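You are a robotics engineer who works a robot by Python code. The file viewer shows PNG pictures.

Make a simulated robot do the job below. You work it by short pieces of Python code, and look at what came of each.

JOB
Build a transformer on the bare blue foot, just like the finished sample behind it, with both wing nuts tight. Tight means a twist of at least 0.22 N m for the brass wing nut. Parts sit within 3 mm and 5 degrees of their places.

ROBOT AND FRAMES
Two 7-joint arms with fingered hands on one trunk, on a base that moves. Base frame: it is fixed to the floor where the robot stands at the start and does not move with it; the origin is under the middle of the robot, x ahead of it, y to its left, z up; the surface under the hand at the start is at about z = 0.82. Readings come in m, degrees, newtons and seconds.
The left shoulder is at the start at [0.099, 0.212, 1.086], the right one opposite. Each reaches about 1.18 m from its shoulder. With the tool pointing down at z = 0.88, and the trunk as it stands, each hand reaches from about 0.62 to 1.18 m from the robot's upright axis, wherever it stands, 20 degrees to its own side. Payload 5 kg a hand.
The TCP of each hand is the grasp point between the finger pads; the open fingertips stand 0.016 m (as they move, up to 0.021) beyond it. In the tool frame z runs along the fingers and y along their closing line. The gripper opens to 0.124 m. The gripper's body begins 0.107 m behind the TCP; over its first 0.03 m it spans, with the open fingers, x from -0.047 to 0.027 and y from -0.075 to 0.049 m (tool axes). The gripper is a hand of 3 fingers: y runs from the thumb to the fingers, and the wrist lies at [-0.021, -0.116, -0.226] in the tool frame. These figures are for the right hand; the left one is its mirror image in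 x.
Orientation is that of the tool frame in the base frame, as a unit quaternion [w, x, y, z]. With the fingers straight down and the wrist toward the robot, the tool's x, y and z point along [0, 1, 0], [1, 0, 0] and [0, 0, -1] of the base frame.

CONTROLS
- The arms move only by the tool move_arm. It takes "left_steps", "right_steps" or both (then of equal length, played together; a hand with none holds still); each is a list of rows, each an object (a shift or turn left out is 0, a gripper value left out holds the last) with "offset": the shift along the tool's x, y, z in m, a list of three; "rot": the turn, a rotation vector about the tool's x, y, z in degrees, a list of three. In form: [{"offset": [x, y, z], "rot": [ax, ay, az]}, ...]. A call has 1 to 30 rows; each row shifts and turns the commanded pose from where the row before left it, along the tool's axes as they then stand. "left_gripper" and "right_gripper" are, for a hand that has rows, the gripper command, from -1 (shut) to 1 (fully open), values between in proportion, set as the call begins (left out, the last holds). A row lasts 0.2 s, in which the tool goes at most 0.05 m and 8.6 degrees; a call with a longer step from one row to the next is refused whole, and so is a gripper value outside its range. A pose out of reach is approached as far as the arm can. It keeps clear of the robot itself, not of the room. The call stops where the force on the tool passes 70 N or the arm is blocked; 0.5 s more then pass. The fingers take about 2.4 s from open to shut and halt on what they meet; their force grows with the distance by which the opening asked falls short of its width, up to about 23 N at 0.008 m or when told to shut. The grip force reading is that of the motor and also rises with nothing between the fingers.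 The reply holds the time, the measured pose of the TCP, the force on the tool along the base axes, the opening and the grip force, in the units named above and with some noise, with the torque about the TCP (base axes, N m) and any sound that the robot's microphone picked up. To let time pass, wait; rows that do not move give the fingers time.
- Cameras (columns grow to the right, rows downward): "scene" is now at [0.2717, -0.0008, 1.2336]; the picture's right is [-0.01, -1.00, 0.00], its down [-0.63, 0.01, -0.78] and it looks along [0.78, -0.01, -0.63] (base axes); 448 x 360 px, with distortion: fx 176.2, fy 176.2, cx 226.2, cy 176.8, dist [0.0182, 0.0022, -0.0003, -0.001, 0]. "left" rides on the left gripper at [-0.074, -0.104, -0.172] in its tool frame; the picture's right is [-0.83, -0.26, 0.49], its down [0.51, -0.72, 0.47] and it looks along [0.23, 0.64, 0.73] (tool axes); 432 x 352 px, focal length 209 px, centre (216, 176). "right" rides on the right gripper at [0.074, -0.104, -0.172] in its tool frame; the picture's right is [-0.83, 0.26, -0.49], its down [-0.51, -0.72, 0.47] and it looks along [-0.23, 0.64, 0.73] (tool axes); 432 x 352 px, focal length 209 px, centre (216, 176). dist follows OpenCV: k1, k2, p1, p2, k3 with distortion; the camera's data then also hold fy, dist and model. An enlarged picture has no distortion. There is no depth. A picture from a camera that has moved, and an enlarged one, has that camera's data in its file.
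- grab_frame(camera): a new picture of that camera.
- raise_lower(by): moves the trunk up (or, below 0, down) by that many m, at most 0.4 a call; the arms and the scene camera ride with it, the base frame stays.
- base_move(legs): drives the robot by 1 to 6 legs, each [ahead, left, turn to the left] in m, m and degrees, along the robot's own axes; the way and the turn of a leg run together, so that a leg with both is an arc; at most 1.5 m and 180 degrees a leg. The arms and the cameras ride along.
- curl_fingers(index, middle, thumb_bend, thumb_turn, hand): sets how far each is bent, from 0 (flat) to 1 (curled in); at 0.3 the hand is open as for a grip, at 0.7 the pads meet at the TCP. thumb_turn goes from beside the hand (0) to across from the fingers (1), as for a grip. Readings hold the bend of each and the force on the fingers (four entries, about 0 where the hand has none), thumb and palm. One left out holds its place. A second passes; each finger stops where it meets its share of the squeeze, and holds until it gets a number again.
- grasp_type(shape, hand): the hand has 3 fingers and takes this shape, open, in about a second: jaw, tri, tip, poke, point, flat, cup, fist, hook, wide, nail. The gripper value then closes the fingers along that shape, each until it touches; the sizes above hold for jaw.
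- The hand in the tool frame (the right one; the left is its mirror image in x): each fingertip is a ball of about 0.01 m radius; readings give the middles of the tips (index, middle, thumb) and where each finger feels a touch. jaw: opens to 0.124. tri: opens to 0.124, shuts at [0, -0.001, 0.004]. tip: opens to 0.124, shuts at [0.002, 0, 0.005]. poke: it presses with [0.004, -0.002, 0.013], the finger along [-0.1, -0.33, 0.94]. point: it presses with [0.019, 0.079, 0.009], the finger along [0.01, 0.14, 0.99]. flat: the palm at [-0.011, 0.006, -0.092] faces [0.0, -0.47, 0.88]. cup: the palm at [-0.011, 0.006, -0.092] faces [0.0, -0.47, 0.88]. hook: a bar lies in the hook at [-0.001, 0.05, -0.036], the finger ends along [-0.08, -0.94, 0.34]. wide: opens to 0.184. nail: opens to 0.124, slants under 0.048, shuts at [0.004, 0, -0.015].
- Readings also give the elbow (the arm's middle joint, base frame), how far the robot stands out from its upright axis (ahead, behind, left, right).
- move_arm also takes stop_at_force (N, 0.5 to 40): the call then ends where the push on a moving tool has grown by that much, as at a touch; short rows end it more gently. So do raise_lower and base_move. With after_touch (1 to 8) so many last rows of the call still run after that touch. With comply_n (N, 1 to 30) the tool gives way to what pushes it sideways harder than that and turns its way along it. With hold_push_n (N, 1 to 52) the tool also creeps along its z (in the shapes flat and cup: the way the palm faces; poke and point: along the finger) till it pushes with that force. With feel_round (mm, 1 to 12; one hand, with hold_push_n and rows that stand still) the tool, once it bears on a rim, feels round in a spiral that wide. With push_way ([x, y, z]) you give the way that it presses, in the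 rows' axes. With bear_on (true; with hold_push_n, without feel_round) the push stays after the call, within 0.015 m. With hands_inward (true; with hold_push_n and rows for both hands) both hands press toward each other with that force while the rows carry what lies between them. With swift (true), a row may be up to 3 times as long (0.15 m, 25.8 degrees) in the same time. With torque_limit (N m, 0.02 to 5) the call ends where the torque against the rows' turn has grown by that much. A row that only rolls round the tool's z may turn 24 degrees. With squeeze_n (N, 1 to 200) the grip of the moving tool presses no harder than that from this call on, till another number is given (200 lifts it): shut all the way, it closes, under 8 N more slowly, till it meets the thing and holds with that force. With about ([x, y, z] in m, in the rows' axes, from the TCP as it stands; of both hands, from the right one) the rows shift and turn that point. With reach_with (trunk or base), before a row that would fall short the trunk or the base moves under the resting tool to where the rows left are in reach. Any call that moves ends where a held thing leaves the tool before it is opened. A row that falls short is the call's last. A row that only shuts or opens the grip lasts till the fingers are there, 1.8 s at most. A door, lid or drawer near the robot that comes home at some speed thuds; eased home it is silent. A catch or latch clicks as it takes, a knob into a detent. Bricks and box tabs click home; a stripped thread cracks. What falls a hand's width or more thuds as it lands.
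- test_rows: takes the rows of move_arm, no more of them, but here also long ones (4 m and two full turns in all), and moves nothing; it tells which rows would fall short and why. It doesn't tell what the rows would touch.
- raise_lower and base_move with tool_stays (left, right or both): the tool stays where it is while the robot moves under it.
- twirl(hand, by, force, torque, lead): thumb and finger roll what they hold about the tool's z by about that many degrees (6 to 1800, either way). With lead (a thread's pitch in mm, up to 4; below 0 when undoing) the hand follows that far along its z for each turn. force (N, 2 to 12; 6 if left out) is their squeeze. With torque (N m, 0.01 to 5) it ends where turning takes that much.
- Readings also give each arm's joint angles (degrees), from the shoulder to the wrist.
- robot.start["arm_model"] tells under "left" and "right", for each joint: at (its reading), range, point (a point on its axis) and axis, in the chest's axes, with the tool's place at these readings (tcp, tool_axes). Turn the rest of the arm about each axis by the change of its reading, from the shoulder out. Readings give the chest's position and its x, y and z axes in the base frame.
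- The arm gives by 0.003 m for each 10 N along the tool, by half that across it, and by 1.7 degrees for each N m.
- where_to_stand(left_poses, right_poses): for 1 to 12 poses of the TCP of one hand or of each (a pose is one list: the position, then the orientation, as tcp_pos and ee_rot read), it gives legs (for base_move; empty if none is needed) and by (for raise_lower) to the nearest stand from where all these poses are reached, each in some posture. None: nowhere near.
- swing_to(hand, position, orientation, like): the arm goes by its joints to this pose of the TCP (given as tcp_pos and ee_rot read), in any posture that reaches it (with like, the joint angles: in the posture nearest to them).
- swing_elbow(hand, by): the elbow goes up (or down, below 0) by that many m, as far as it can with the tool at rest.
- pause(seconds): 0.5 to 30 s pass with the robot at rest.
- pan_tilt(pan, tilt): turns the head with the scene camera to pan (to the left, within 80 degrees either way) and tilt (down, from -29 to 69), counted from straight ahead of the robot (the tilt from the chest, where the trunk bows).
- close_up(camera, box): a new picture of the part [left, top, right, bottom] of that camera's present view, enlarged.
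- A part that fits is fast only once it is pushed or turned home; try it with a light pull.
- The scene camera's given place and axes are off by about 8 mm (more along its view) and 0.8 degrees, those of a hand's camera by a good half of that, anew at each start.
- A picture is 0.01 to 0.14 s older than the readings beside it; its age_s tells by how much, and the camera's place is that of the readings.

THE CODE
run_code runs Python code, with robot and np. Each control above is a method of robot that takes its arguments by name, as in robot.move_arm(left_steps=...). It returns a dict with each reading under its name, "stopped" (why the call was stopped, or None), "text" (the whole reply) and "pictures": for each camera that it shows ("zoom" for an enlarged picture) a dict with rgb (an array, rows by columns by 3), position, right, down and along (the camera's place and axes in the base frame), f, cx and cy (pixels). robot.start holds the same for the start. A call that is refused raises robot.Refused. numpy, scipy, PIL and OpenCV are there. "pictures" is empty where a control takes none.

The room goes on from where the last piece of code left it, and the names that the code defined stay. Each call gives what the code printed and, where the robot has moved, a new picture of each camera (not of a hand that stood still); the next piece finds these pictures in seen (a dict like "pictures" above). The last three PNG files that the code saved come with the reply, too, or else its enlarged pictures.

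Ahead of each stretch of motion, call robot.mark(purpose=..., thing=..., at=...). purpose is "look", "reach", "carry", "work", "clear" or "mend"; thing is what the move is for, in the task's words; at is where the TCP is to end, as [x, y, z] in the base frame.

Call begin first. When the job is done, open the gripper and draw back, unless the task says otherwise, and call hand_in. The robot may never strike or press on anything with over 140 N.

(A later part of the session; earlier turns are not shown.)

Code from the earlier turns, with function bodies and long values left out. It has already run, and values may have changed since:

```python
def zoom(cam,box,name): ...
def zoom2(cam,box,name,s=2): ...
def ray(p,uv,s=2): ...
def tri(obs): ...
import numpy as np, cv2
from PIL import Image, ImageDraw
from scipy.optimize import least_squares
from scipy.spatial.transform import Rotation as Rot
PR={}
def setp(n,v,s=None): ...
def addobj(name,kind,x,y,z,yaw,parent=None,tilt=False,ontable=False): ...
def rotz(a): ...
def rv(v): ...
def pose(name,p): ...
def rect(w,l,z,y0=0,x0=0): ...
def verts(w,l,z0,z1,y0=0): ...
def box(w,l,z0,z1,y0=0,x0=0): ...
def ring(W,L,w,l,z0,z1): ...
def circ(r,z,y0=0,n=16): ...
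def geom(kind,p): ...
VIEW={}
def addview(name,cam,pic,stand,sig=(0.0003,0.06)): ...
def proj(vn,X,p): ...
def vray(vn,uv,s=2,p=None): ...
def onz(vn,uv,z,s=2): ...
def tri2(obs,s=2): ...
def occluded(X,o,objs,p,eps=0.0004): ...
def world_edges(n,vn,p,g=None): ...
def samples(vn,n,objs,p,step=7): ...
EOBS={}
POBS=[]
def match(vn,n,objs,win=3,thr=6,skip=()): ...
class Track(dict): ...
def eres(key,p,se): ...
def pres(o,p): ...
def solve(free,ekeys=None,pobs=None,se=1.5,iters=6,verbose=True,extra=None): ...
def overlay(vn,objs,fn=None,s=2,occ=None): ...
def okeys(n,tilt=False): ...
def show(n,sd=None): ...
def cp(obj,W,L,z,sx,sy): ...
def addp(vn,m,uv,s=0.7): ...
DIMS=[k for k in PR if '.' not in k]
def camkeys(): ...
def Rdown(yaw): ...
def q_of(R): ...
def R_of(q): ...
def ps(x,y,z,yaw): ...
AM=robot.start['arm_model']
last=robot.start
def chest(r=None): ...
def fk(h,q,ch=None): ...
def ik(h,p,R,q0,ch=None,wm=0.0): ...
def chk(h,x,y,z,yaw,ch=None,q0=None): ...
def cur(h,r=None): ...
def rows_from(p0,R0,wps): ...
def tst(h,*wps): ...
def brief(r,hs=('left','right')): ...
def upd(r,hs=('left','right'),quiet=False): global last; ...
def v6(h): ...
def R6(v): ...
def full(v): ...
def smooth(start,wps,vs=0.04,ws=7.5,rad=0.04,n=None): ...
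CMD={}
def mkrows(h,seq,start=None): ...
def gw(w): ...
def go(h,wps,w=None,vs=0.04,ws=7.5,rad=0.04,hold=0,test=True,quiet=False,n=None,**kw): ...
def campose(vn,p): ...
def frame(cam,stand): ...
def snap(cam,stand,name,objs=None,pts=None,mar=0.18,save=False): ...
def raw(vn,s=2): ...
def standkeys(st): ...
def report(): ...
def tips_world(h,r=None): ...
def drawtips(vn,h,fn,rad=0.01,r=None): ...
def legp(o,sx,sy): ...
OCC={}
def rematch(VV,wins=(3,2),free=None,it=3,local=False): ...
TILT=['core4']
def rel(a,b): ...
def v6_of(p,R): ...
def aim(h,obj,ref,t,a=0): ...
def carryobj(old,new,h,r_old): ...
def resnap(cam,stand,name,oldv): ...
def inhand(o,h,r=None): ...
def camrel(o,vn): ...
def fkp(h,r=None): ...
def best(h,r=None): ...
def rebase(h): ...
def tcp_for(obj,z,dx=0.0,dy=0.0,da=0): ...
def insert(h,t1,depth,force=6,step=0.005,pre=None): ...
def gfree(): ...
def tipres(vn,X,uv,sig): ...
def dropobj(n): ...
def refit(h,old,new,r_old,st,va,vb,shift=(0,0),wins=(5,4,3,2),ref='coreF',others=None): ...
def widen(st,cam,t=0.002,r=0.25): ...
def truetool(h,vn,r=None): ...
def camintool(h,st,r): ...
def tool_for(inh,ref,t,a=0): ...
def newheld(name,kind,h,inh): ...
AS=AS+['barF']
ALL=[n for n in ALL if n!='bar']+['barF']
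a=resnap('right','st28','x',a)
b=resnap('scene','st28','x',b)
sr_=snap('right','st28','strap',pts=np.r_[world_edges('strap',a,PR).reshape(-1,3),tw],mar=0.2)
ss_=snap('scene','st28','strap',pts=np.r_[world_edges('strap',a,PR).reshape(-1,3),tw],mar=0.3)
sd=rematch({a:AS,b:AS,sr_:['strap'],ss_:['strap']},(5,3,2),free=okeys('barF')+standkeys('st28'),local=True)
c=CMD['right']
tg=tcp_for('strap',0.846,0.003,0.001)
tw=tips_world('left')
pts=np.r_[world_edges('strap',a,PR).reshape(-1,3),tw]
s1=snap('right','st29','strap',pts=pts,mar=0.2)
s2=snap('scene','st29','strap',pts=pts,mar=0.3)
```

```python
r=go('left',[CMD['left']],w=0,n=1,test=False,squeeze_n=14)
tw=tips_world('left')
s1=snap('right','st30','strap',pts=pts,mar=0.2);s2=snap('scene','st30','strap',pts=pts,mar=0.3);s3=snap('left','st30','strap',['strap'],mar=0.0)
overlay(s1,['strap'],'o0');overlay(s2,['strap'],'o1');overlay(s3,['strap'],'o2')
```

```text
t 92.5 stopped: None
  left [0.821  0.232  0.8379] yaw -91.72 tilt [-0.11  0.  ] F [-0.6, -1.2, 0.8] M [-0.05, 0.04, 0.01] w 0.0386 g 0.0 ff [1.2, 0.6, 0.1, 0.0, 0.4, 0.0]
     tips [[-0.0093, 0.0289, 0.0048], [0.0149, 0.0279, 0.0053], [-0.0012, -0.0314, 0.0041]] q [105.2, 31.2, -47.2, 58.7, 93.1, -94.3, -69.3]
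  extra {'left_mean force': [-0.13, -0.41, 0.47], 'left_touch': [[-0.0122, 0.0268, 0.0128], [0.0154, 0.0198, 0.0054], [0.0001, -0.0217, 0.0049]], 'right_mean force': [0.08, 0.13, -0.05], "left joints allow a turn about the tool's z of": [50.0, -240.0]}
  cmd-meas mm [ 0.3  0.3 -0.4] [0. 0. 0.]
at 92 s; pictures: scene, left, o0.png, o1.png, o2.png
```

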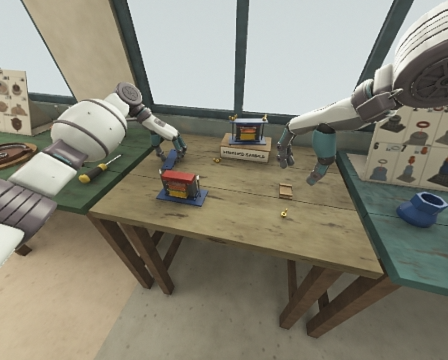

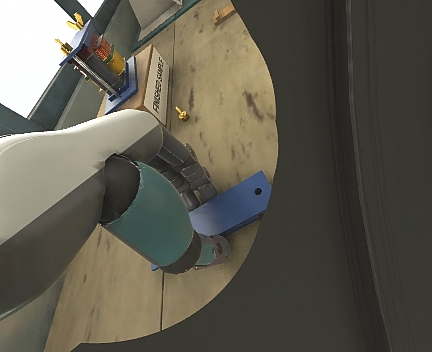

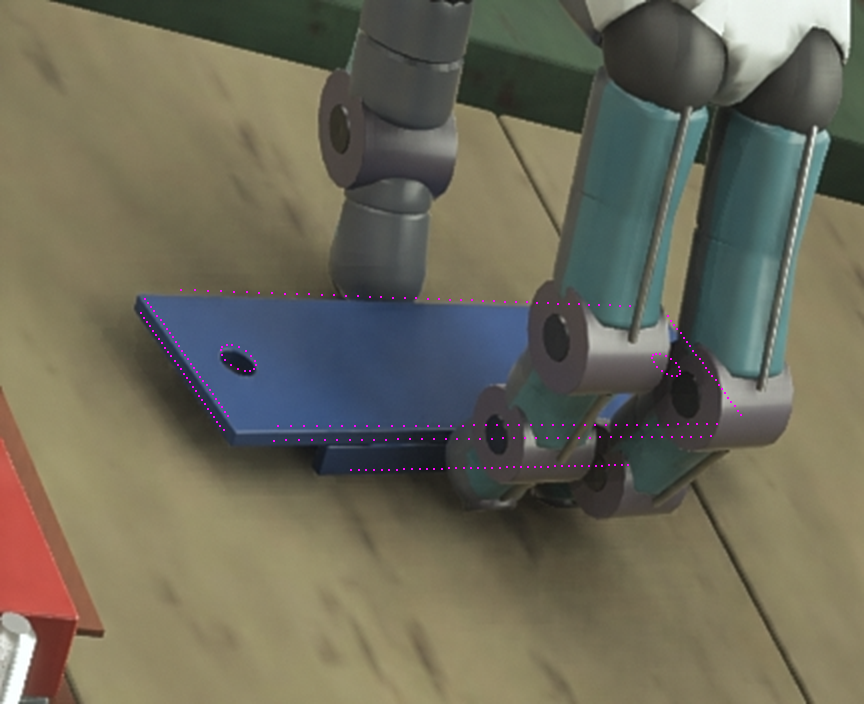

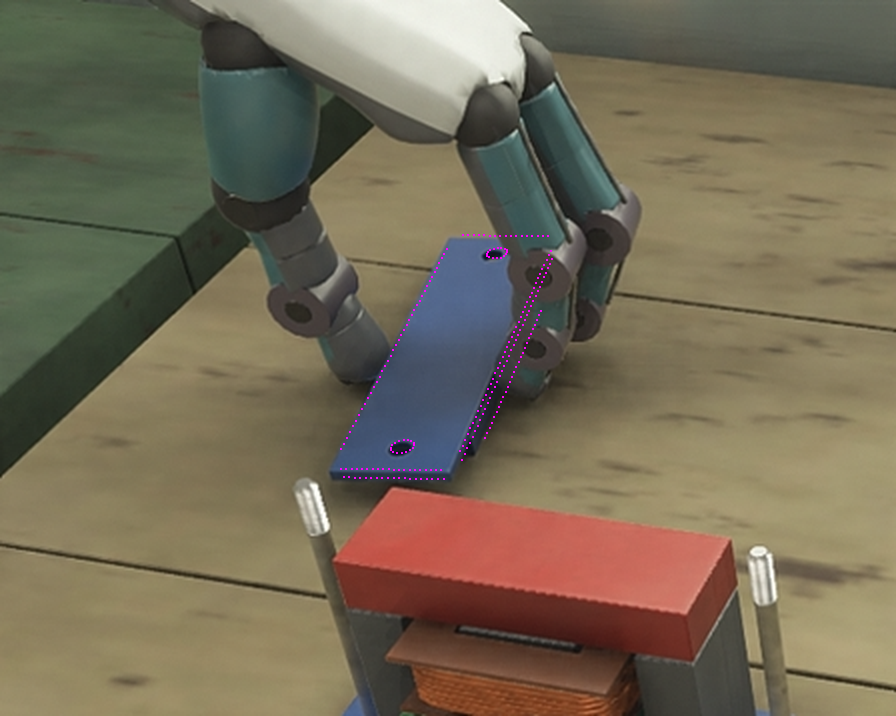

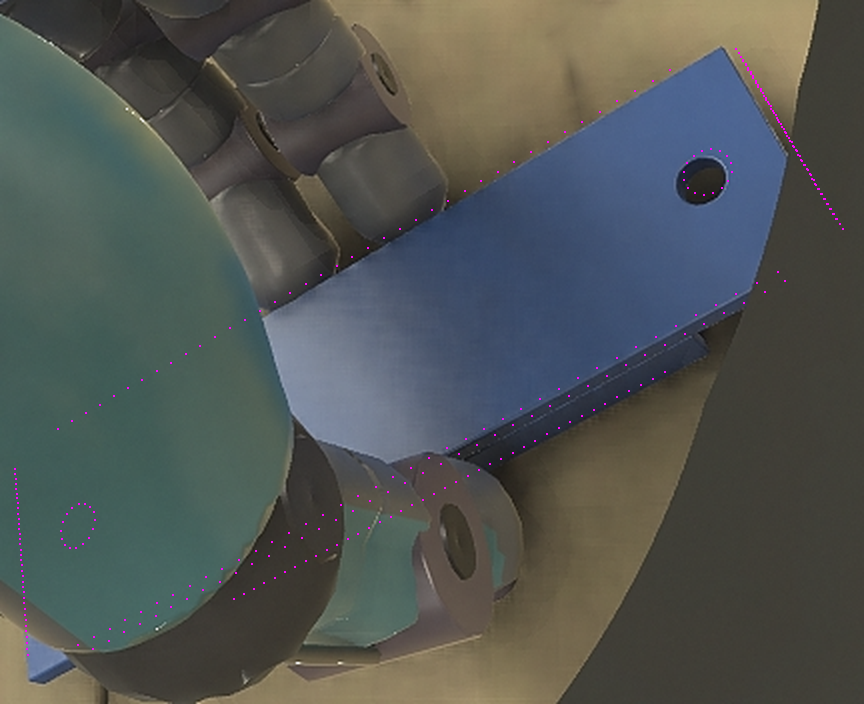

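```python
r=go('left',[CMD['left']],w=0,n=4,test=False,squeeze_n=14)
```

```text
t 93.4 stopped: None
  left [0.821  0.2325 0.8376] yaw -91.72 tilt [-0.11  0.  ] F [0.5, -1.2, 0.0] M [-0.02, -0.02, 0.03] w 0.0361 g 14.6 ff [9.0, 4.5, 0.0, 0.0, 12.7, 0.0]
     tips [[-0.009, 0.0265, 0.0048], [0.0166, 0.0268, 0.0053], [-0.0009, -0.0277, 0.0032]] q [105.2, 31.2, -47.2, 58.7, 93.1, -94.3, -69.3]
  extra {'left_mean force': [0.22, -0.16, 0.37], 'left_touch': [[-0.0085, 0.0207, 0.0062], [0.0157, 0.0201, 0.0048], [-0.0008, -0.0193, 0.0045]], 'right_mean force': [0.02, 0.04, 0.03], "left joints allow a turn about the tool's z of": [50.0, -240.0]}
  cmd-meas mm [ 0.3 -0.2 -0.1] [0. 0. 0.]
at 93 s; pictures: scene
```

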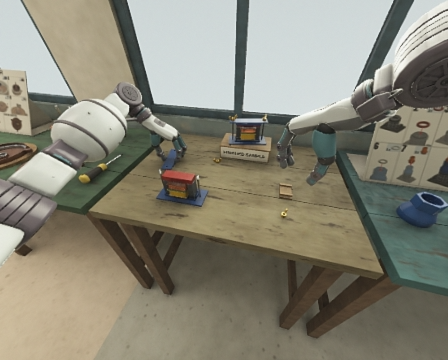

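```python
s3=snap('left','st31','strap',['strap'],mar=0.0)
c=CMD['left'].copy();c[2]+=0.015
robot.mark(purpose='carry',thing='blue strap',at=[0.614,0.145,0.916])
r=go('left',[c],n=3,test=False);R32=last
s4=resnap('left','st32','strap',s3)
im=np.concatenate([VIEW[s3]['pic']['rgb'],VIEW[s4]['pic']['rgb']],1);Image.fromarray(im).resize((1728,704),Image.LANCZOS).save('o0.png')
s1=snap('right','st32','strap',pts=pts,mar=0.2);s2=snap('scene','st32','strap',pts=pts,mar=0.3)
Rs,ts=pose('strap',PR);addobj('p32','strap',*(ts+[0,0.0,0.015]),PR['strap.a']);TILT.append('p32')
overlay(s1,['p32'],'o1');overlay(s2,['p32'],'o2')
```

```text
t 94.4 stopped: None
  left [0.8225 0.2338 0.8524] yaw -91.72 tilt [-0.11  0.  ] F [-0.5, -0.9, -0.8] M [-0.02, -0.02, -0.04] w 0.036 g 13.4 ff [8.0, 4.4, 0.1, 0.0, 12.0, 0.0]
     tips [[-0.009, 0.0265, 0.0048], [0.0166, 0.0268, 0.0053], [-0.0009, -0.0277, 0.0032]] q [106.3, 31.0, -46.9, 58.4, 93.2, -95.3, -68.8]
  extra {'left_touch': [[-0.0093, 0.0195, 0.0043], [0.016, 0.0189, 0.0042], [0.0001, -0.0197, 0.0044]], "left joints allow a turn about the tool's z of": [50.0, -250.0]}
  cmd-meas mm [-1.2 -1.5  0.1] [0. 0. 0.]
at 94 s; pictures: scene, left, o0.png, o1.png, o2.png
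```

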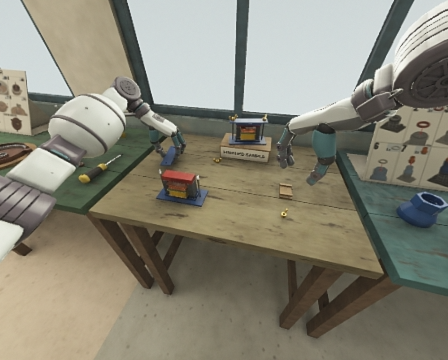

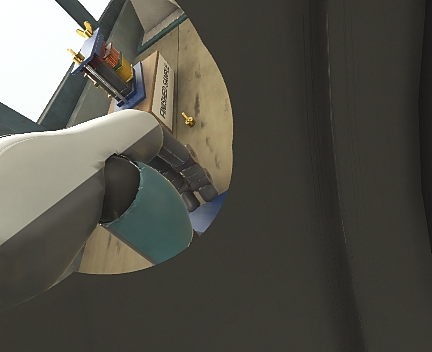

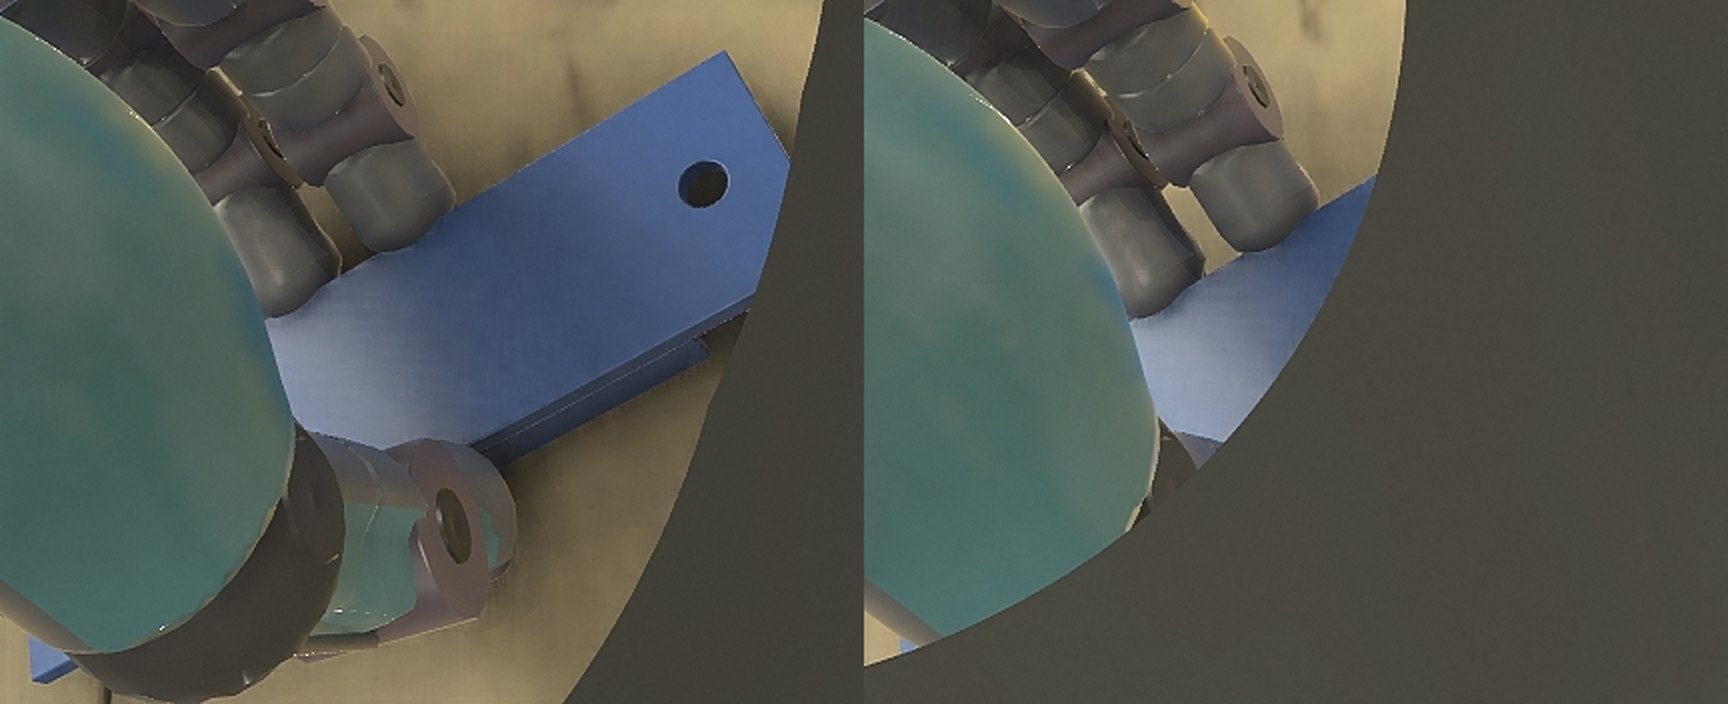

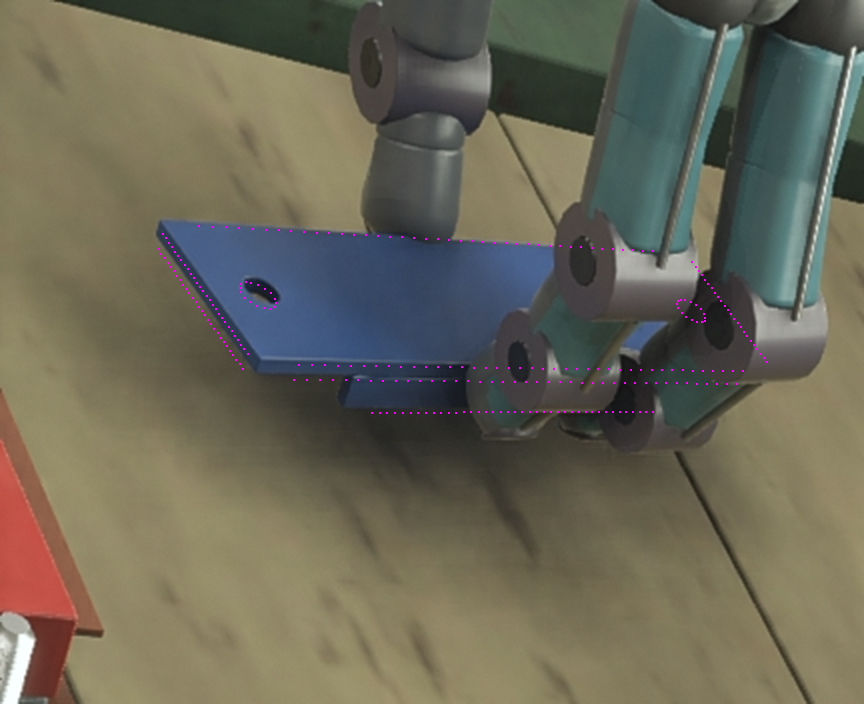

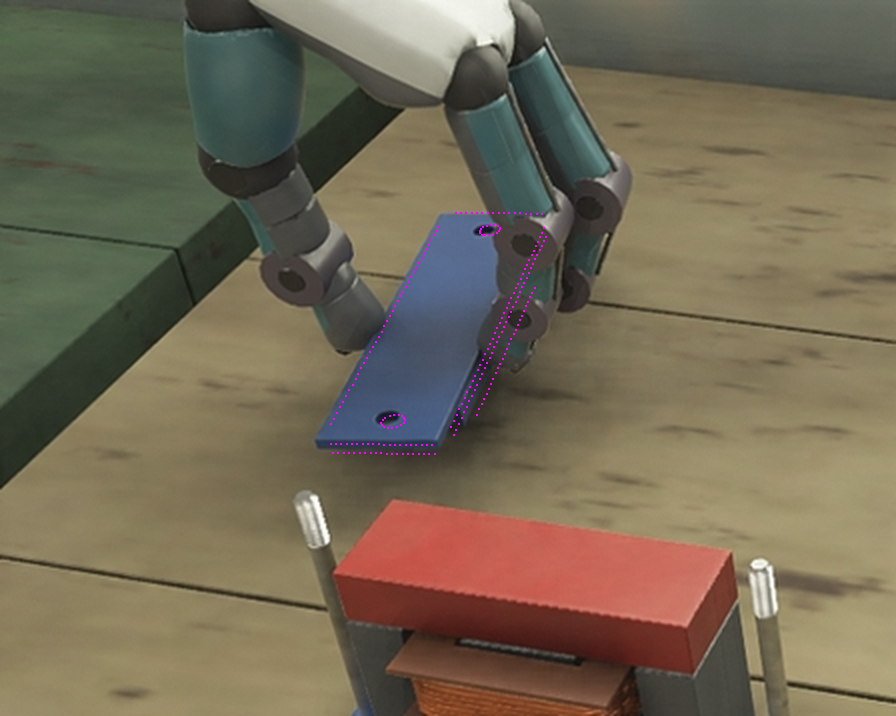

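```python
VIEW[s1]['masks']=[[(340,0),(500,0),(465,240),(360,240)],[(590,0),(864,0),(864,460),(460,450),(460,350),(545,260)]]
VIEW[s2]['masks']=[[(250,200),(340,230),(390,330),(340,360)],[(440,100),(640,100),(600,320),(520,380),(475,340),(495,240)]]
OCC[s1]=OCC[s2]=['p32']
f1=snap('right','st32','foot',AS,mar=0.1);OCC[f1]=AS;widen('st32','right',0.002,0.15)
rematch({f1:AS},(6,4,3),free=standkeys('st32'),local=True)
sd=rematch({s1:['p32'],s2:['p32'],f1:AS},(5,3,2),free=okeys('p32',True)+standkeys('st32'),local=True);show('p32',sd)
pt=best('left');Rt=cur('left')[1];Ro,to=pose('p32',PR);inh=(Rt.T@Ro,Rt.T@(to-pt));print(inh[1])
rebase('left')
tg=tool_for(inh,'foot',[0,0,PR['sh']+0.009-PR['lh']]);print(tg)
c=CMD['left']
r=go('left',[np.r_[c[:2],0.96,c[3:]],np.r_[tg[:2],0.965,tg[3:]],tg],vs=0.03,rad=0.03)
newheld('p33','strap','left',inh);R33=last
a=snap('left','st33','x',['p33'],mar=0.05);b=snap('scene','st33','x',['p33','foot'],mar=0.05);c3=snap('right','st33','x',['p33','foot'],mar=0.05)
OCC[a]=OCC[b]=OCC[c3]=['p33']+AS
overlay(a,OCC[a],'o0');overlay(b,OCC[a],'o1');overlay(c3,OCC[a],'o2')
```

```text
edge med px 0.5037238877733696 n 436
edge med px 0.3564092862596979 n 428
edge med px 0.31286837534675527 n 427
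edge med px 0.4792678172320748 n 601
edge med px 0.2642678945103323 n 593
edge med px 0.26024445003685076 n 590
p32 [0.8276 0.2353 0.8356] yaw -91.70 up [0.62 0.32] [2.0, 2.05, 1.67, 0.27, 0.22, 0.4]
[ 0.0047 -0.0023  0.0172]
[  0.6168   0.1423   0.9363 -13.2939   0.5593   0.2174]
t 96.5 stopped: stopped in row 9 (left hand): the held thing left the tool; the commanded pose is now the measured one
  left [0.7776 0.2113 0.9627] yaw -75.29 tilt [0.03 0.7 ] F [0.3, 0.0, -0.3] M [-0.01, 0.01, 0.0] w 0.0164 g 0.2 ff [0.1, 0.1, 0.0, 0.0, 0.0, 0.1]
     tips [[-0.0084, 0.019, 0.005], [0.0158, 0.0198, 0.0047], [0.0006, -0.0198, 0.0043]] q [107.5, 37.2, -43.7, 77.9, 91.1, -92.2, -40.0]
  extra {"left joints allow a turn about the tool's z of": [120.0, -220.0], 'heard': 'thud', 'stopped in row 9 (left hand)': 'the held thing left the tool; the commanded pose is now the measured one'}
  cmd-meas mm [-160.8  -69.   -26.4] [62.   -0.14  0.24]
at 97 s; pictures: scene, left, o0.png, o1.png, o2.png
```

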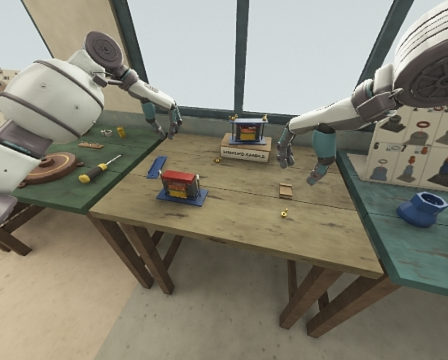

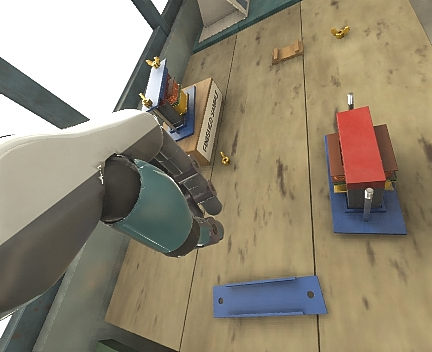

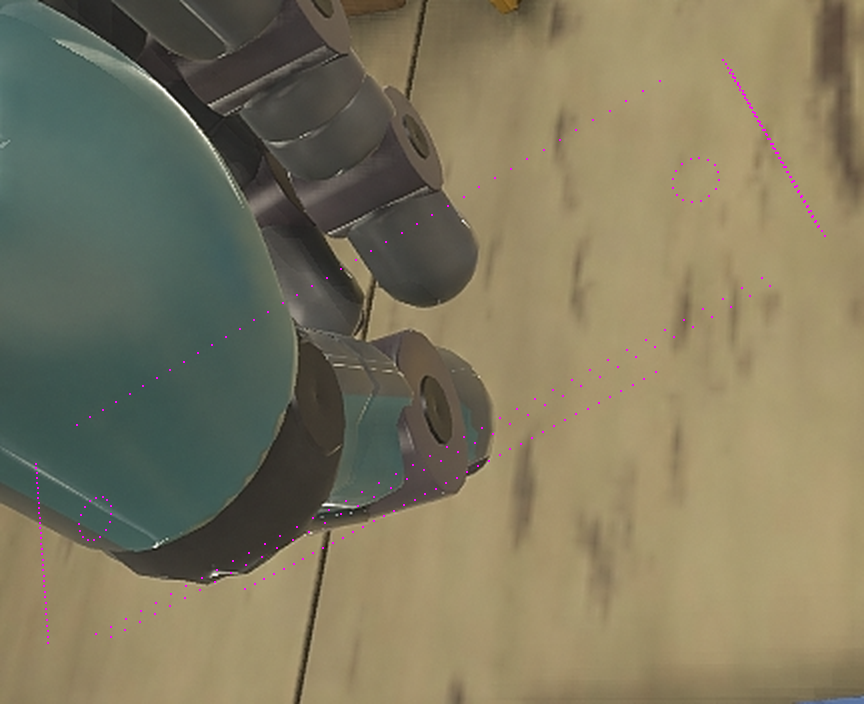

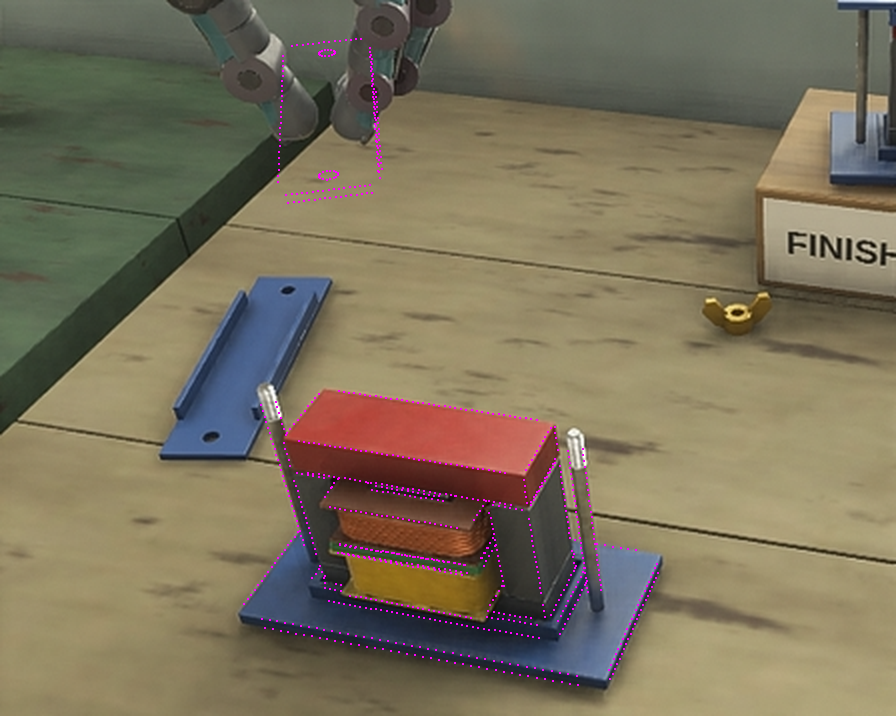

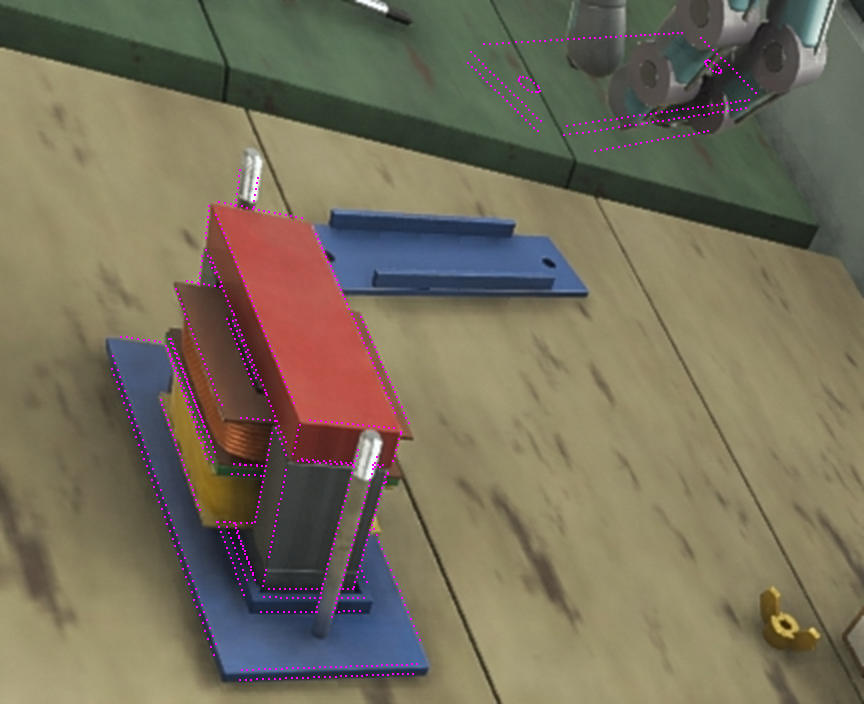

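```python
rebase('left')
_geom=geom
def geom(kind,p):
    if kind=='ustrap':
        pt,h=p['pt'],p['pt']+p['lh']
        E=rect(p['pw'],p['pl'],pt)+rect(p['pw'],p['pl'],0)+circ(p['hr'],pt,p['sy'])+circ(p['hr'],pt,-p['sy']);B=[box(p['pw'],p['pl'],0,pt)]
        for s in (1,-1):
            x0=s*(p['lo']-p['lt'])/2;E+=rect(p['lt'],p['ll'],h,0,x0);B.append(box(p['lt'],p['ll'],pt,h,0,x0))
        return np.array(E,float).reshape(-1,2,3),np.array(B,float),[]
    return _geom(kind,p)
setp('lo',0.0398,0.002);DIMS.append('lo');setp('ll',0.102,0.005);setp('lt',0.0025,0.001)
vf=frame('left','st33')
A=onz(vf,(220,301),PR['zt']+0.0036,s=1);B=onz(vf,(310,295),PR['zt']+0.0036,s=1);print(A,B,np.linalg.norm(A-B))
d=A-B;addobj('us','ustrap',*((A+B)/2),np.degrees(np.arctan2(d[1],d[0]))-90,ontable=True)
u1=snap('left','st33','us',['us'],mar=0.15);u2=snap('scene','st33','us',['us'],mar=0.3);u3=snap('right','st33','us',['us'],mar=0.3);u4=snap('left','st33','as',AS,mar=0.1)
for v in (u1,u2,u3,u4,b,c3): OCC[v]=['us']+AS
widen('st33','right',0.002,0.15);widen('st33','left',0.002,0.15)
rematch({u4:AS,b:AS,c3:AS},(6,4,3),free=standkeys('st33'),local=True)
sd=rematch({u1:['us'],u2:['us'],u3:['us']},(8,6,4),free=['us.x','us.y','us.a','ll'],local=True)
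sd=rematch({u1:['us'],u2:['us'],u3:['us'],u4:AS,b:AS,c3:AS},(3,2,2),free=['us.x','us.y','us.a','ll','lt','lo','barF.x','barF.y','barF.a']+standkeys('st33'),local=True)
show('us',sd);rel('barF','foot');print({k:round(PR[k]*1000,2) for k in('ll','lt','lo','pw','pt','lh','hr')})
overlay(u1,['us'],'o0');overlay(u2,['us'],'o1');overlay(u4,AS,'o2')
```

```text
[0.8406 0.2779 0.825 ] [0.7166 0.2798 0.825 ] 0.12400101581591465
edge med px 0.5913785822046453 n 1155
edge med px 0.3656935300926768 n 1151
edge med px 0.2985370801106729 n 1144
edge med px 1.7297213692269158 n 695
edge med px 1.114047632832563 n 675
edge med px 0.8727333032850355 n 633
edge med px 0.371742819889239 n 1770
edge med px 0.32134694349316817 n 1742
edge med px 0.3194537340742705 n 1737
us [0.7777 0.2786 0.8214] yaw -90.44 up [0. 0.] [0.19, 0.18, 0.0, 0.09, 0.0, 0.0]
barF in foot [ 0.68  0.86 70.21] rot [0.   0.   0.09]
{'ll': 102.87, 'lt': 2.89, 'lo': 39.65, 'pw': 39.77, 'pt': 3.59, 'lh': 8.13, 'hr': 3.86}
at 97 s; pictures: o0.png, o1.png, o2.png
```

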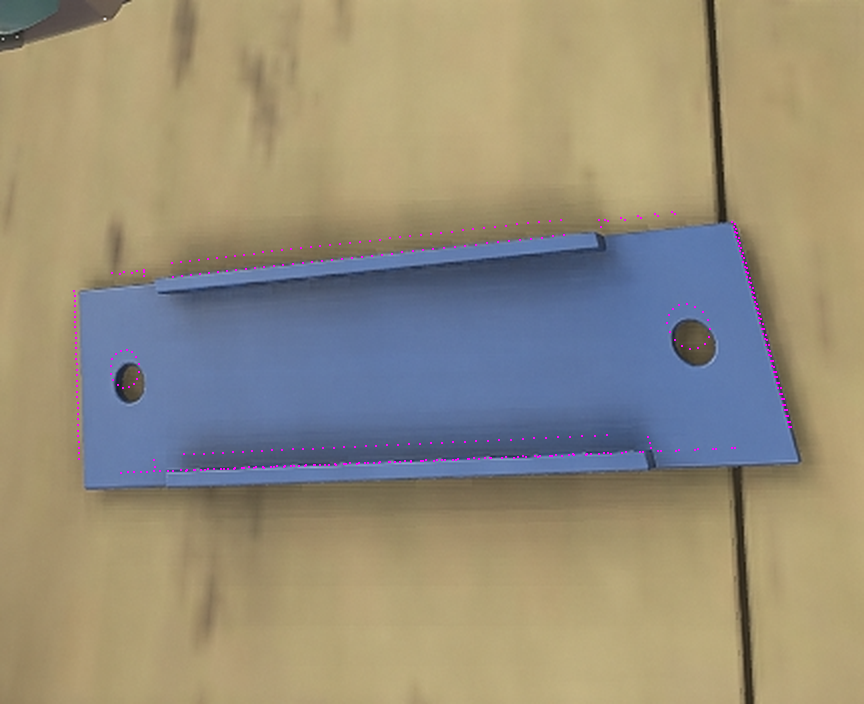

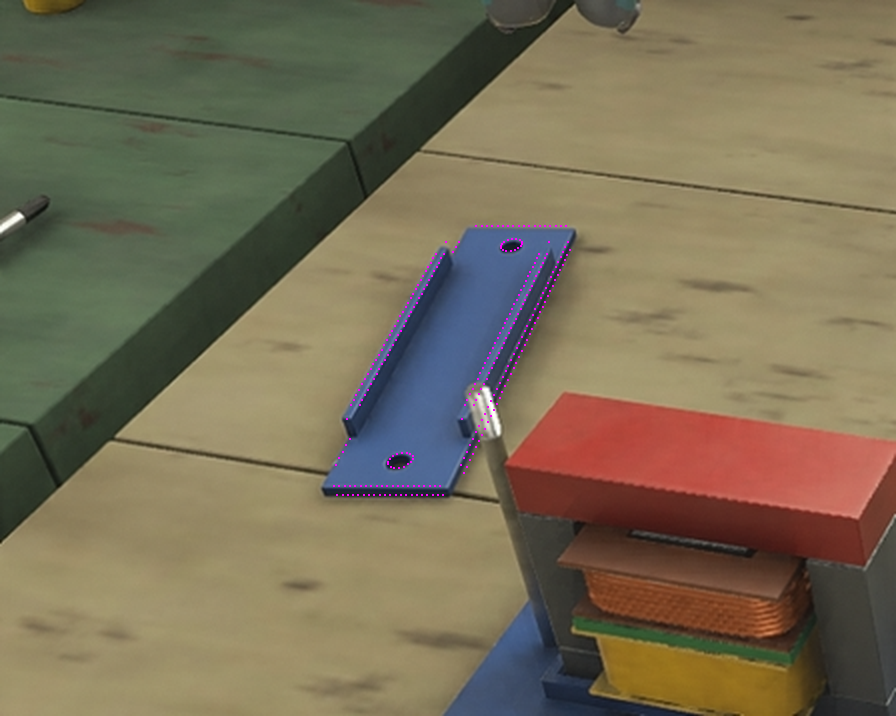

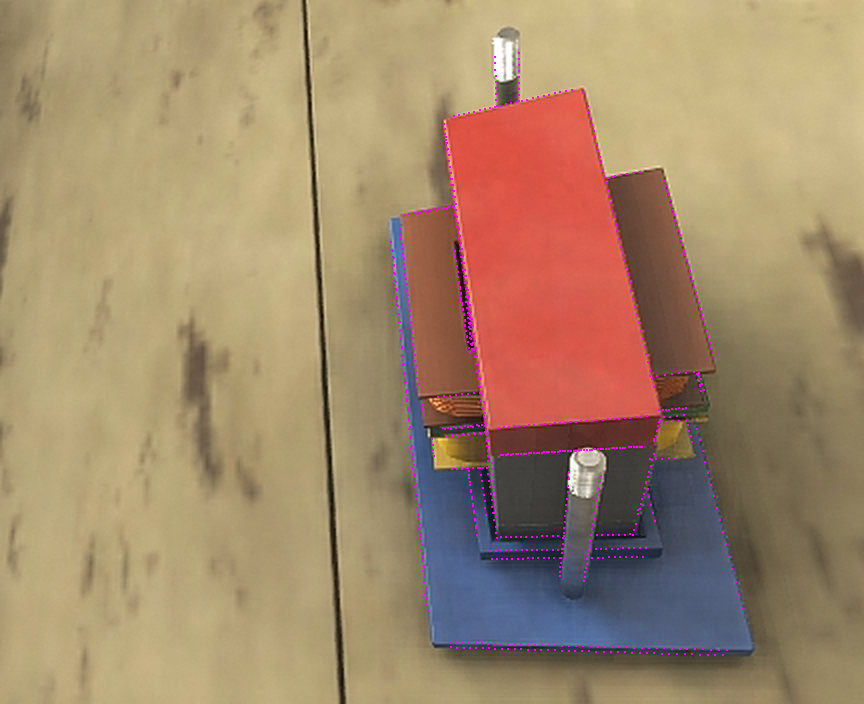

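```python
addp(u1,('us',lambda p:(0,p['sy'],p['pt'])),(130,384),0.3);addp(u1,('us',lambda p:(0,-p['sy'],p['pt'])),(694,343),0.3)
for k in [k for k in EOBS if k[1]=='us']: EOBS.pop(k)
solve(['us.x','us.y','us.a'],ekeys=[],pobs=[o for o in POBS if o[0]==u1])
sd=rematch({u1:['us'],u2:['us'],u3:['us'],u4:AS,b:AS,c3:AS},(2,2,2),free=['us.x','us.y','us.a','ll','lt','lo']+standkeys('st33'),local=True)
show('us',sd);print({k:round(PR[k]*1000,2) for k in('ll','lt','lo','pw','pt','lh','hr')});overlay(u1,['us'],'o0');overlay(u2,['us'],'o1')
def Rh(th,p):
    t,pp=np.radians(th),np.radians(p);z=np.array([np.cos(t)*np.cos(pp),np.sin(t)*np.cos(pp),-np.sin(pp)]);y=np.array([-np.sin(t),np.cos(t),0]);return np.array([np.cross(y,z),y,z]).T
def flipz(R): return R@np.diag([-1,1,-1.])
def iktrack(h,wps,q0=None,n=8,verbose=True):
    q=np.array(last[h+'_joint angles'] if q0 is None else q0);p0,R0=fk(h,q)[1],fk(h,q)[0];rg=np.array(AM[h]['range']);mm=999;me=0;zmin=9
    for p1,R1 in wps:
        rvv=Rot.from_matrix(R1@R0.T).as_rotvec()
        for k in range(1,n+1):
            q,e,pts=ik(h,p0+(np.array(p1)-p0)*k/n,Rot.from_rotvec(rvv*k/n).as_matrix()@R0,q);mm=min(mm,np.minimum(q-rg[:,0],rg[:,1]-q).min());me=max(me,e);zmin=min(zmin,pts[3,2])
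        p0,R0=np.array(p1),R1
        if verbose: print('  ',h,np.round(q).astype(int),'elbow',np.round(pts[3],2),'wrist',np.round(pts[5],2))
    print(h,'min margin',round(mm),'max err',round(me,1),'elbow zmin',round(zmin,2));return q
for th,P_ in ((-100,(0.77,0.21,0.97)),(-110,(0.77,0.21,0.97)),(-90,(0.78,0.2,0.99))):
    print(th,P_);Rg=Rh(th,0);P_=np.array(P_)
    wl=[((0.778,0.28,0.85),Rdown(-90.4)),((0.778,0.27,0.88),Rdown(-75)),(P_,Rg)]
    iktrack('left',wl)
    Rr=flipz(Rg);Pr=P_+[0,0,0.03]
    wr=[(Pr-0.1*Rr[:,2],Rr),(Pr,Rr),((0.68,0.15,1.02),Rh(-103,0)@np.diag([-1,1,-1.])),((0.616,0.17,0.96),Rdown(-13.3))]
    iktrack('right',wr)
    for h,w in (('left',wl),('right',wr)):
        print(robot.test_rows(**{h+'_steps':rows_from(*cur(h),w)})['text'][:300])
```

```text
pt rms 2.689702766699125
edge med px 0.33252343921409144 n 1678
pt rms 1.3830295455862829
edge med px 0.34036800396990985 n 1680
pt rms 1.228106019372364
edge med px 0.34640841716380427 n 1684
pt rms 1.2192141638373584
us [0.7778 0.2813 0.8214] yaw -90.37 up [0. 0.] [0.18, 0.18, 0.0, 0.08, 0.0, 0.0]
{'ll': 102.61, 'lt': 2.66, 'lo': 39.46, 'pw': 39.77, 'pt': 3.59, 'lh': 8.13, 'hr': 3.86}
-100 (0.77, 0.21, 0.97)
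   left [115  45 -73  69 114 -82 -69] elbow [0.38 0.53 1.03] wrist [0.8  0.4  1.08]
   left [116  49 -71  77 109 -75 -50] elbow [0.36 0.55 1.04] wrist [0.77 0.39 1.11]
   left [ 72  36 -14  85 115 -58  28] elbow [0.28 0.49 0.8 ] wrist [0.7  0.45 0.95]
left min margin 28 max err 0.0 elbow zmin 0.8
   right [  69   12  -26  108 -141   41  -96] elbow [ 0.31 -0.29  0.71] wrist [ 0.6  -0.09  0.98]
   right [  69   -4  -24  101 -149   44 -103] elbow [ 0.31 -0.17  0.71] wrist [0.62 0.01 0.98]
   right [  60   -5  -19  119 -155   55 -102] elbow [ 0.25 -0.16  0.67] wrist [ 0.52 -0.04  1.  ]
   right [ 145   10  -98  104 -108   92  -73] elbow [ 0.48 -0.26  1.24] wrist [0.5  0.18 1.19]
right min margin 6 max err 0.0 elbow zmin 0.67
every row is in reach
left fingertips at the last pose, as now bent (base frame): [[0.779, 0.204, 0.979], [0.782, 0.203, 0.955], [0.755, 0.209, 0.972]]
every row is in reach
right fingertips at the last pose, as now bent (base frame): [[0.652, 0.17, 0.957], [0.646, 0.148, 0.957], [0.576, 0.178, 0.959]]
-110 (0.77, 0.21, 0.97)
   left [115  45 -73  69 114 -82 -69] elbow [0.38 0.53 1.03] wrist [0.8  0.4  1.08]
   left [116  49 -71  77 109 -75 -50] elbow [0.36 0.55 1.04] wrist [0.77 0.39 1.11]
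   left [ 78  33 -14  76 119 -71  23] elbow [0.32 0.46 0.81] wrist [0.74 0.46 0.95]
left min margin 28 max err 0.0 elbow zmin 0.81
   right [  60   -8  -14  114 -158   51 -105] elbow [ 0.24 -0.14  0.67] wrist [ 0.55 -0.06  0.98]
   right [  61  -23  -12  104 -164   48 -116] elbow [ 0.24 -0.02  0.71] wrist [0.59 0.04 0.98]
   right [  60   -5  -19  119 -155   55 -102] elbow [ 0.25 -0.16  0.67] wrist [ 0.52 -0.04  1.  ]
   right [ 145   10  -98  104 -108   92  -73] elbow [ 0.48 -0.26  1.24] wrist [0.5  0.18 1.19]
right min margin 0 max err 1.9 elbow zmin 0.67
every row is in reach
left fingertips at the last pose, as now bent (base frame): [[0.777, 0.202, 0.979], [0.78, 0.201, 0.955], [0.755, 0.211, 0.972]]
every row is in reach
right fingertips at the last pose, as now bent (base frame): [[0.651, 0.17, 0.957], [0.646, 0.148, 0.957], [0.576, 0.178, 0.959]]
-90 (0.78, 0.2, 0.99)
   left [115  45 -73  69 114 -82 -69] elbow [0.38 0.53 1.03] wrist [0.8  0.4  1.08]
   left [116  49 -71  77 109 -75 -50] elbow [0.36 0.55 1.04] wrist [0.77 0.39 1.11]
   left [ 72  42 -19  93 112 -42  37] elbow [0.26 0.52 0.81] wrist [0.66 0.43 0.97]
left min margin 28 max err 0.0 elbow zmin 0.81
   right [  95   34  -57   99 -118   16  -86] elbow [ 0.39 -0.45  0.89] wrist [ 0.66 -0.13  1.  ]
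   right [  83   14  -40   95 -128   32  -97] elbow [ 0.39 -0.3   0.79] wrist [ 0.66 -0.03  1.  ]
   right [  60   -5  -19  119 -155   55 -102] elbow [ 0.25 -0.16  0.67] wrist [ 0.52 -0.04  1.  ]
   right [ 145   10  -98  104 -108   92  -73] elbow [ 0.48 -0.26  1.24] wrist [0.5  0.18 1.19]
right min margin 6 max err 0.0 elbow zmin 0.67
every row is in reach
left fingertips at the last pose, as now bent (base frame): [[0.79, 0.196, 0.999], [0.793, 0.196, 0.975], [0.766, 0.197, 0.992]]
every row is in reach
right fingertips at the last pose, as now bent (base frame): [[0.652, 0.17, 0.957], [0.646, 0.148, 0.957], [0.577, 0.178, 0.959]]
at 97 s; pictures: scene, o0.png, o1.png
```

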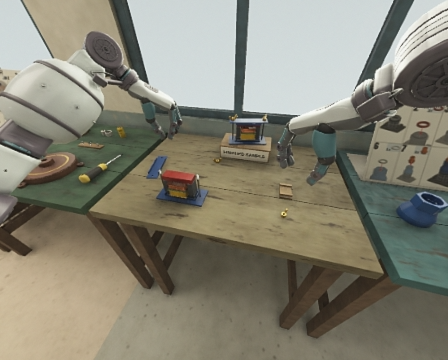

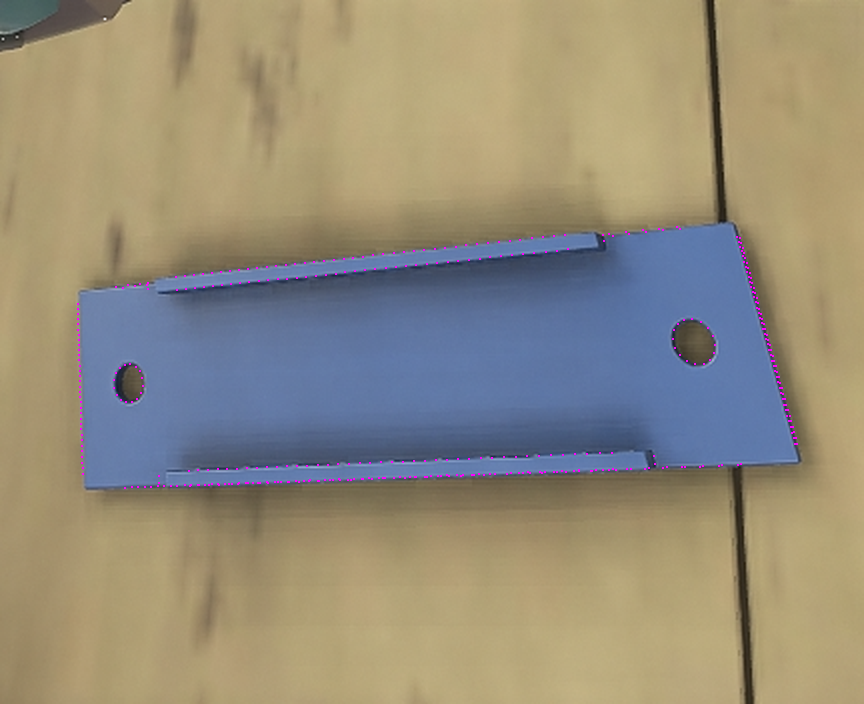

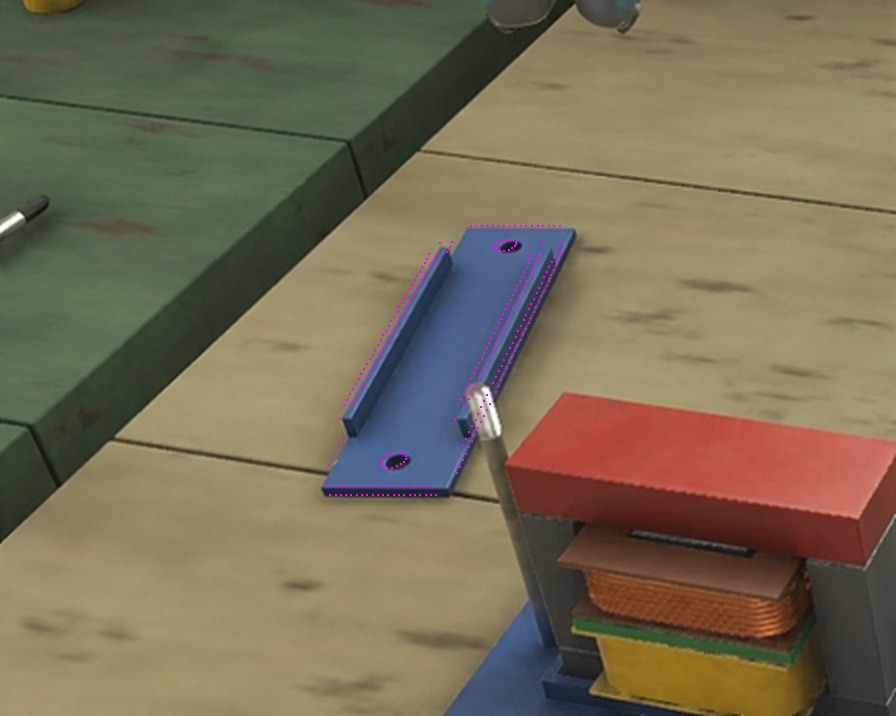

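```python
vs_=frame('scene','st33');F=VIEW[vs_]['pic']
def onz_d(vn,uv,z):
    pic=VIEW[vn]['pic'];K=np.array([[pic['f'],0,pic['cx']],[0,pic['f'],pic['cy']],[0,0,1]])
    xy=cv2.undistortPoints(np.array([[uv]],float),K,np.array(pic.get('dist',np.zeros(5))))[0,0]
    R,t=campose(vn,PR);d=R@np.r_[xy,1];return t+d*(z-t[2])/d[2]
for n,uv in (('front left',(90,211)),('front right',(385,276)),('back left',(167,131)),('back right',(333,150)),('green front right',(82,207)),('green front',(0,196)),('driver',(84,179)),('driver tip',(120,156)),('box fl',(220,157)),('box fr',(268,162))): print(n,onz_d(vs_,uv,PR['zt']))
def ikz(h,p,R,q0,ze):
    rg=np.array(AM[h]['range'])
    def f(q):
        Rq,t,pts=fk(h,q);return np.r_[(t-p)*1000,Rot.from_matrix(Rq@R.T).as_rotvec()*300,(pts[3,2]-ze)*300]
    s=least_squares(f,np.clip(q0,rg[:,0]+.1,rg[:,1]-.1),bounds=(rg[:,0],rg[:,1]),max_nfev=80);q=s.x
    return q,np.linalg.norm(f(q)),np.minimum(q-rg[:,0],rg[:,1]-q).min(),fk(h,q)[2]
for th in (-75,-90,-105):
    Rg=Rh(th,0);Rr=flipz(Rg);P_=np.array((0.78,0.19,1.0));print('theta',th)
    for ze in (0.85,0.95,1.05,1.15):
        q,e,m,pts=ikz('left',P_,Rg,[90,40,-40,85,112,-50,30],ze);s='L %s e%.0f m%.0f el%s'%(np.round(q).astype(int),e,m,np.round(pts[3],2))
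        for q0 in ([100,20,-60,95,-120,30,-95],[120,10,-80,95,-30,-30,-170],[120,10,-80,95,30,-30,90]):
            q,e,m,pts=ikz('right',P_+[0,0,0.03],Rr,q0,ze)
            if e<3: s+='\n      R %s m%.0f el%s'%(np.round(q).astype(int),m,np.round(pts[3],2))
        print(' ',ze,s)
print(last['left_elbow'],last['right_elbow'])
```

```text
front left [0.5496 0.4157 0.8214]
front right [ 0.3619 -0.3498  0.8214]
back left [1.1116 0.327  0.8214]
back right [ 0.9022 -0.4912  0.8214]
green front right [0.5658 0.4495 0.8214]
green front [0.6166 0.7375 0.8214]
driver [0.7012 0.5264 0.8214]
driver tip [0.8579 0.4676 0.8214]
box fl [0.8481 0.0283 0.8214]
box fr [ 0.8081 -0.1751  0.8214]
theta -75
  0.85 L [ 72  51 -29 105  82 -20  71] e0 m39 el[0.23 0.57 0.85]
      R [  92   18  -46   86  -84   32 -130] m41 el[ 0.42 -0.34  0.85]
      R [  92   18  -46   86  -84   32 -130] m41 el[ 0.42 -0.34  0.85]
      R [ 92  18 -46  86  96 -32  50] m41 el[ 0.42 -0.34  0.85]
  0.95 L [ 89  61 -55 105  83  -5  80] e0 m39 el[0.24 0.62 0.95]
      R [ 106   26  -70   86  -52   16 -145] m27 el[ 0.45 -0.39  0.95]
      R [ 106   26  -70   86  -52   16 -145] m27 el[ 0.45 -0.39  0.95]
      R [106  26 -70  86 128 -16  35] m36 el[ 0.44 -0.39  0.95]
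  1.05 L [117  65 -92 105  96   9  78] e0 m39 el[0.25 0.63 1.05]
      R [121  29 -92  86  21  12 154] m18 el[ 0.46 -0.41  1.05]
  1.15 L [ 144   60 -128  105   99   23   85] e0 m19 el[0.28 0.61 1.15]
      R [ 136   25 -115   86   70   23  119] m32 el[ 0.47 -0.39  1.15]
theta -90
  0.85 L [ 76  47 -28  94 118 -35  35] e0 m46 el[0.26 0.55 0.85]
      R [  92   22  -52   96 -131   24  -82] m33 el[ 0.41 -0.36  0.85]
      R [ 92  22 -52  96  49 -24  98] m45 el[ 0.41 -0.36  0.85]
  0.95 L [ 92  58 -56  94 152 -24  13] e0 m12 el[0.26 0.6  0.95]
      R [ 106   29  -73   96 -156   14  -41] m8 el[ 0.44 -0.41  0.95]
      R [106  29 -73  96  24 -14 139] m33 el[ 0.44 -0.41  0.95]
  1.05 L [102  61 -70  94 164 -22   4] e19 m0 el[0.27 0.61 0.99]
      R [ 121   30  -93   96  -25  -14 -159] m13 el[ 0.45 -0.42  1.05]
  1.15 L [108  62 -76  95 164 -21   6] e45 m0 el[0.27 0.62 1.02]
      R [ 136   27 -113   96  -48  -23 -122] m34 el[ 0.46 -0.4   1.15]
theta -105
  0.85 L [ 81  41 -26  81 127 -57  24] e0 m37 el[0.31 0.51 0.85]
      R [ 92  22 -56 103   8 -36 137] m35 el[ 0.41 -0.36  0.85]
  0.95 L [ 96  52 -57  81 156 -46   7] e0 m8 el[0.31 0.57 0.95]
      R [107  28 -75 103  -3 -35 164] m8 el[ 0.44 -0.4   0.95]
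  1.05 L [104  55 -69  81 164 -44   3] e20 m0 el[0.31 0.58 0.99]
      R [ 121   29  -94  103  -12  -37 -172] m0 el[ 0.46 -0.41  1.05]
  1.15 L [107  56 -72  82 164 -44   4] e48 m0 el[0.31 0.59 1.  ]
      R [ 136   26 -112  103  -19  -41 -150] m22 el[ 0.46 -0.39  1.15]
[0.4053, 0.4836, 0.991] [0.2345, -0.6348, 1.1662]
at 97 s; pictures: none, as the robot has not moved
```

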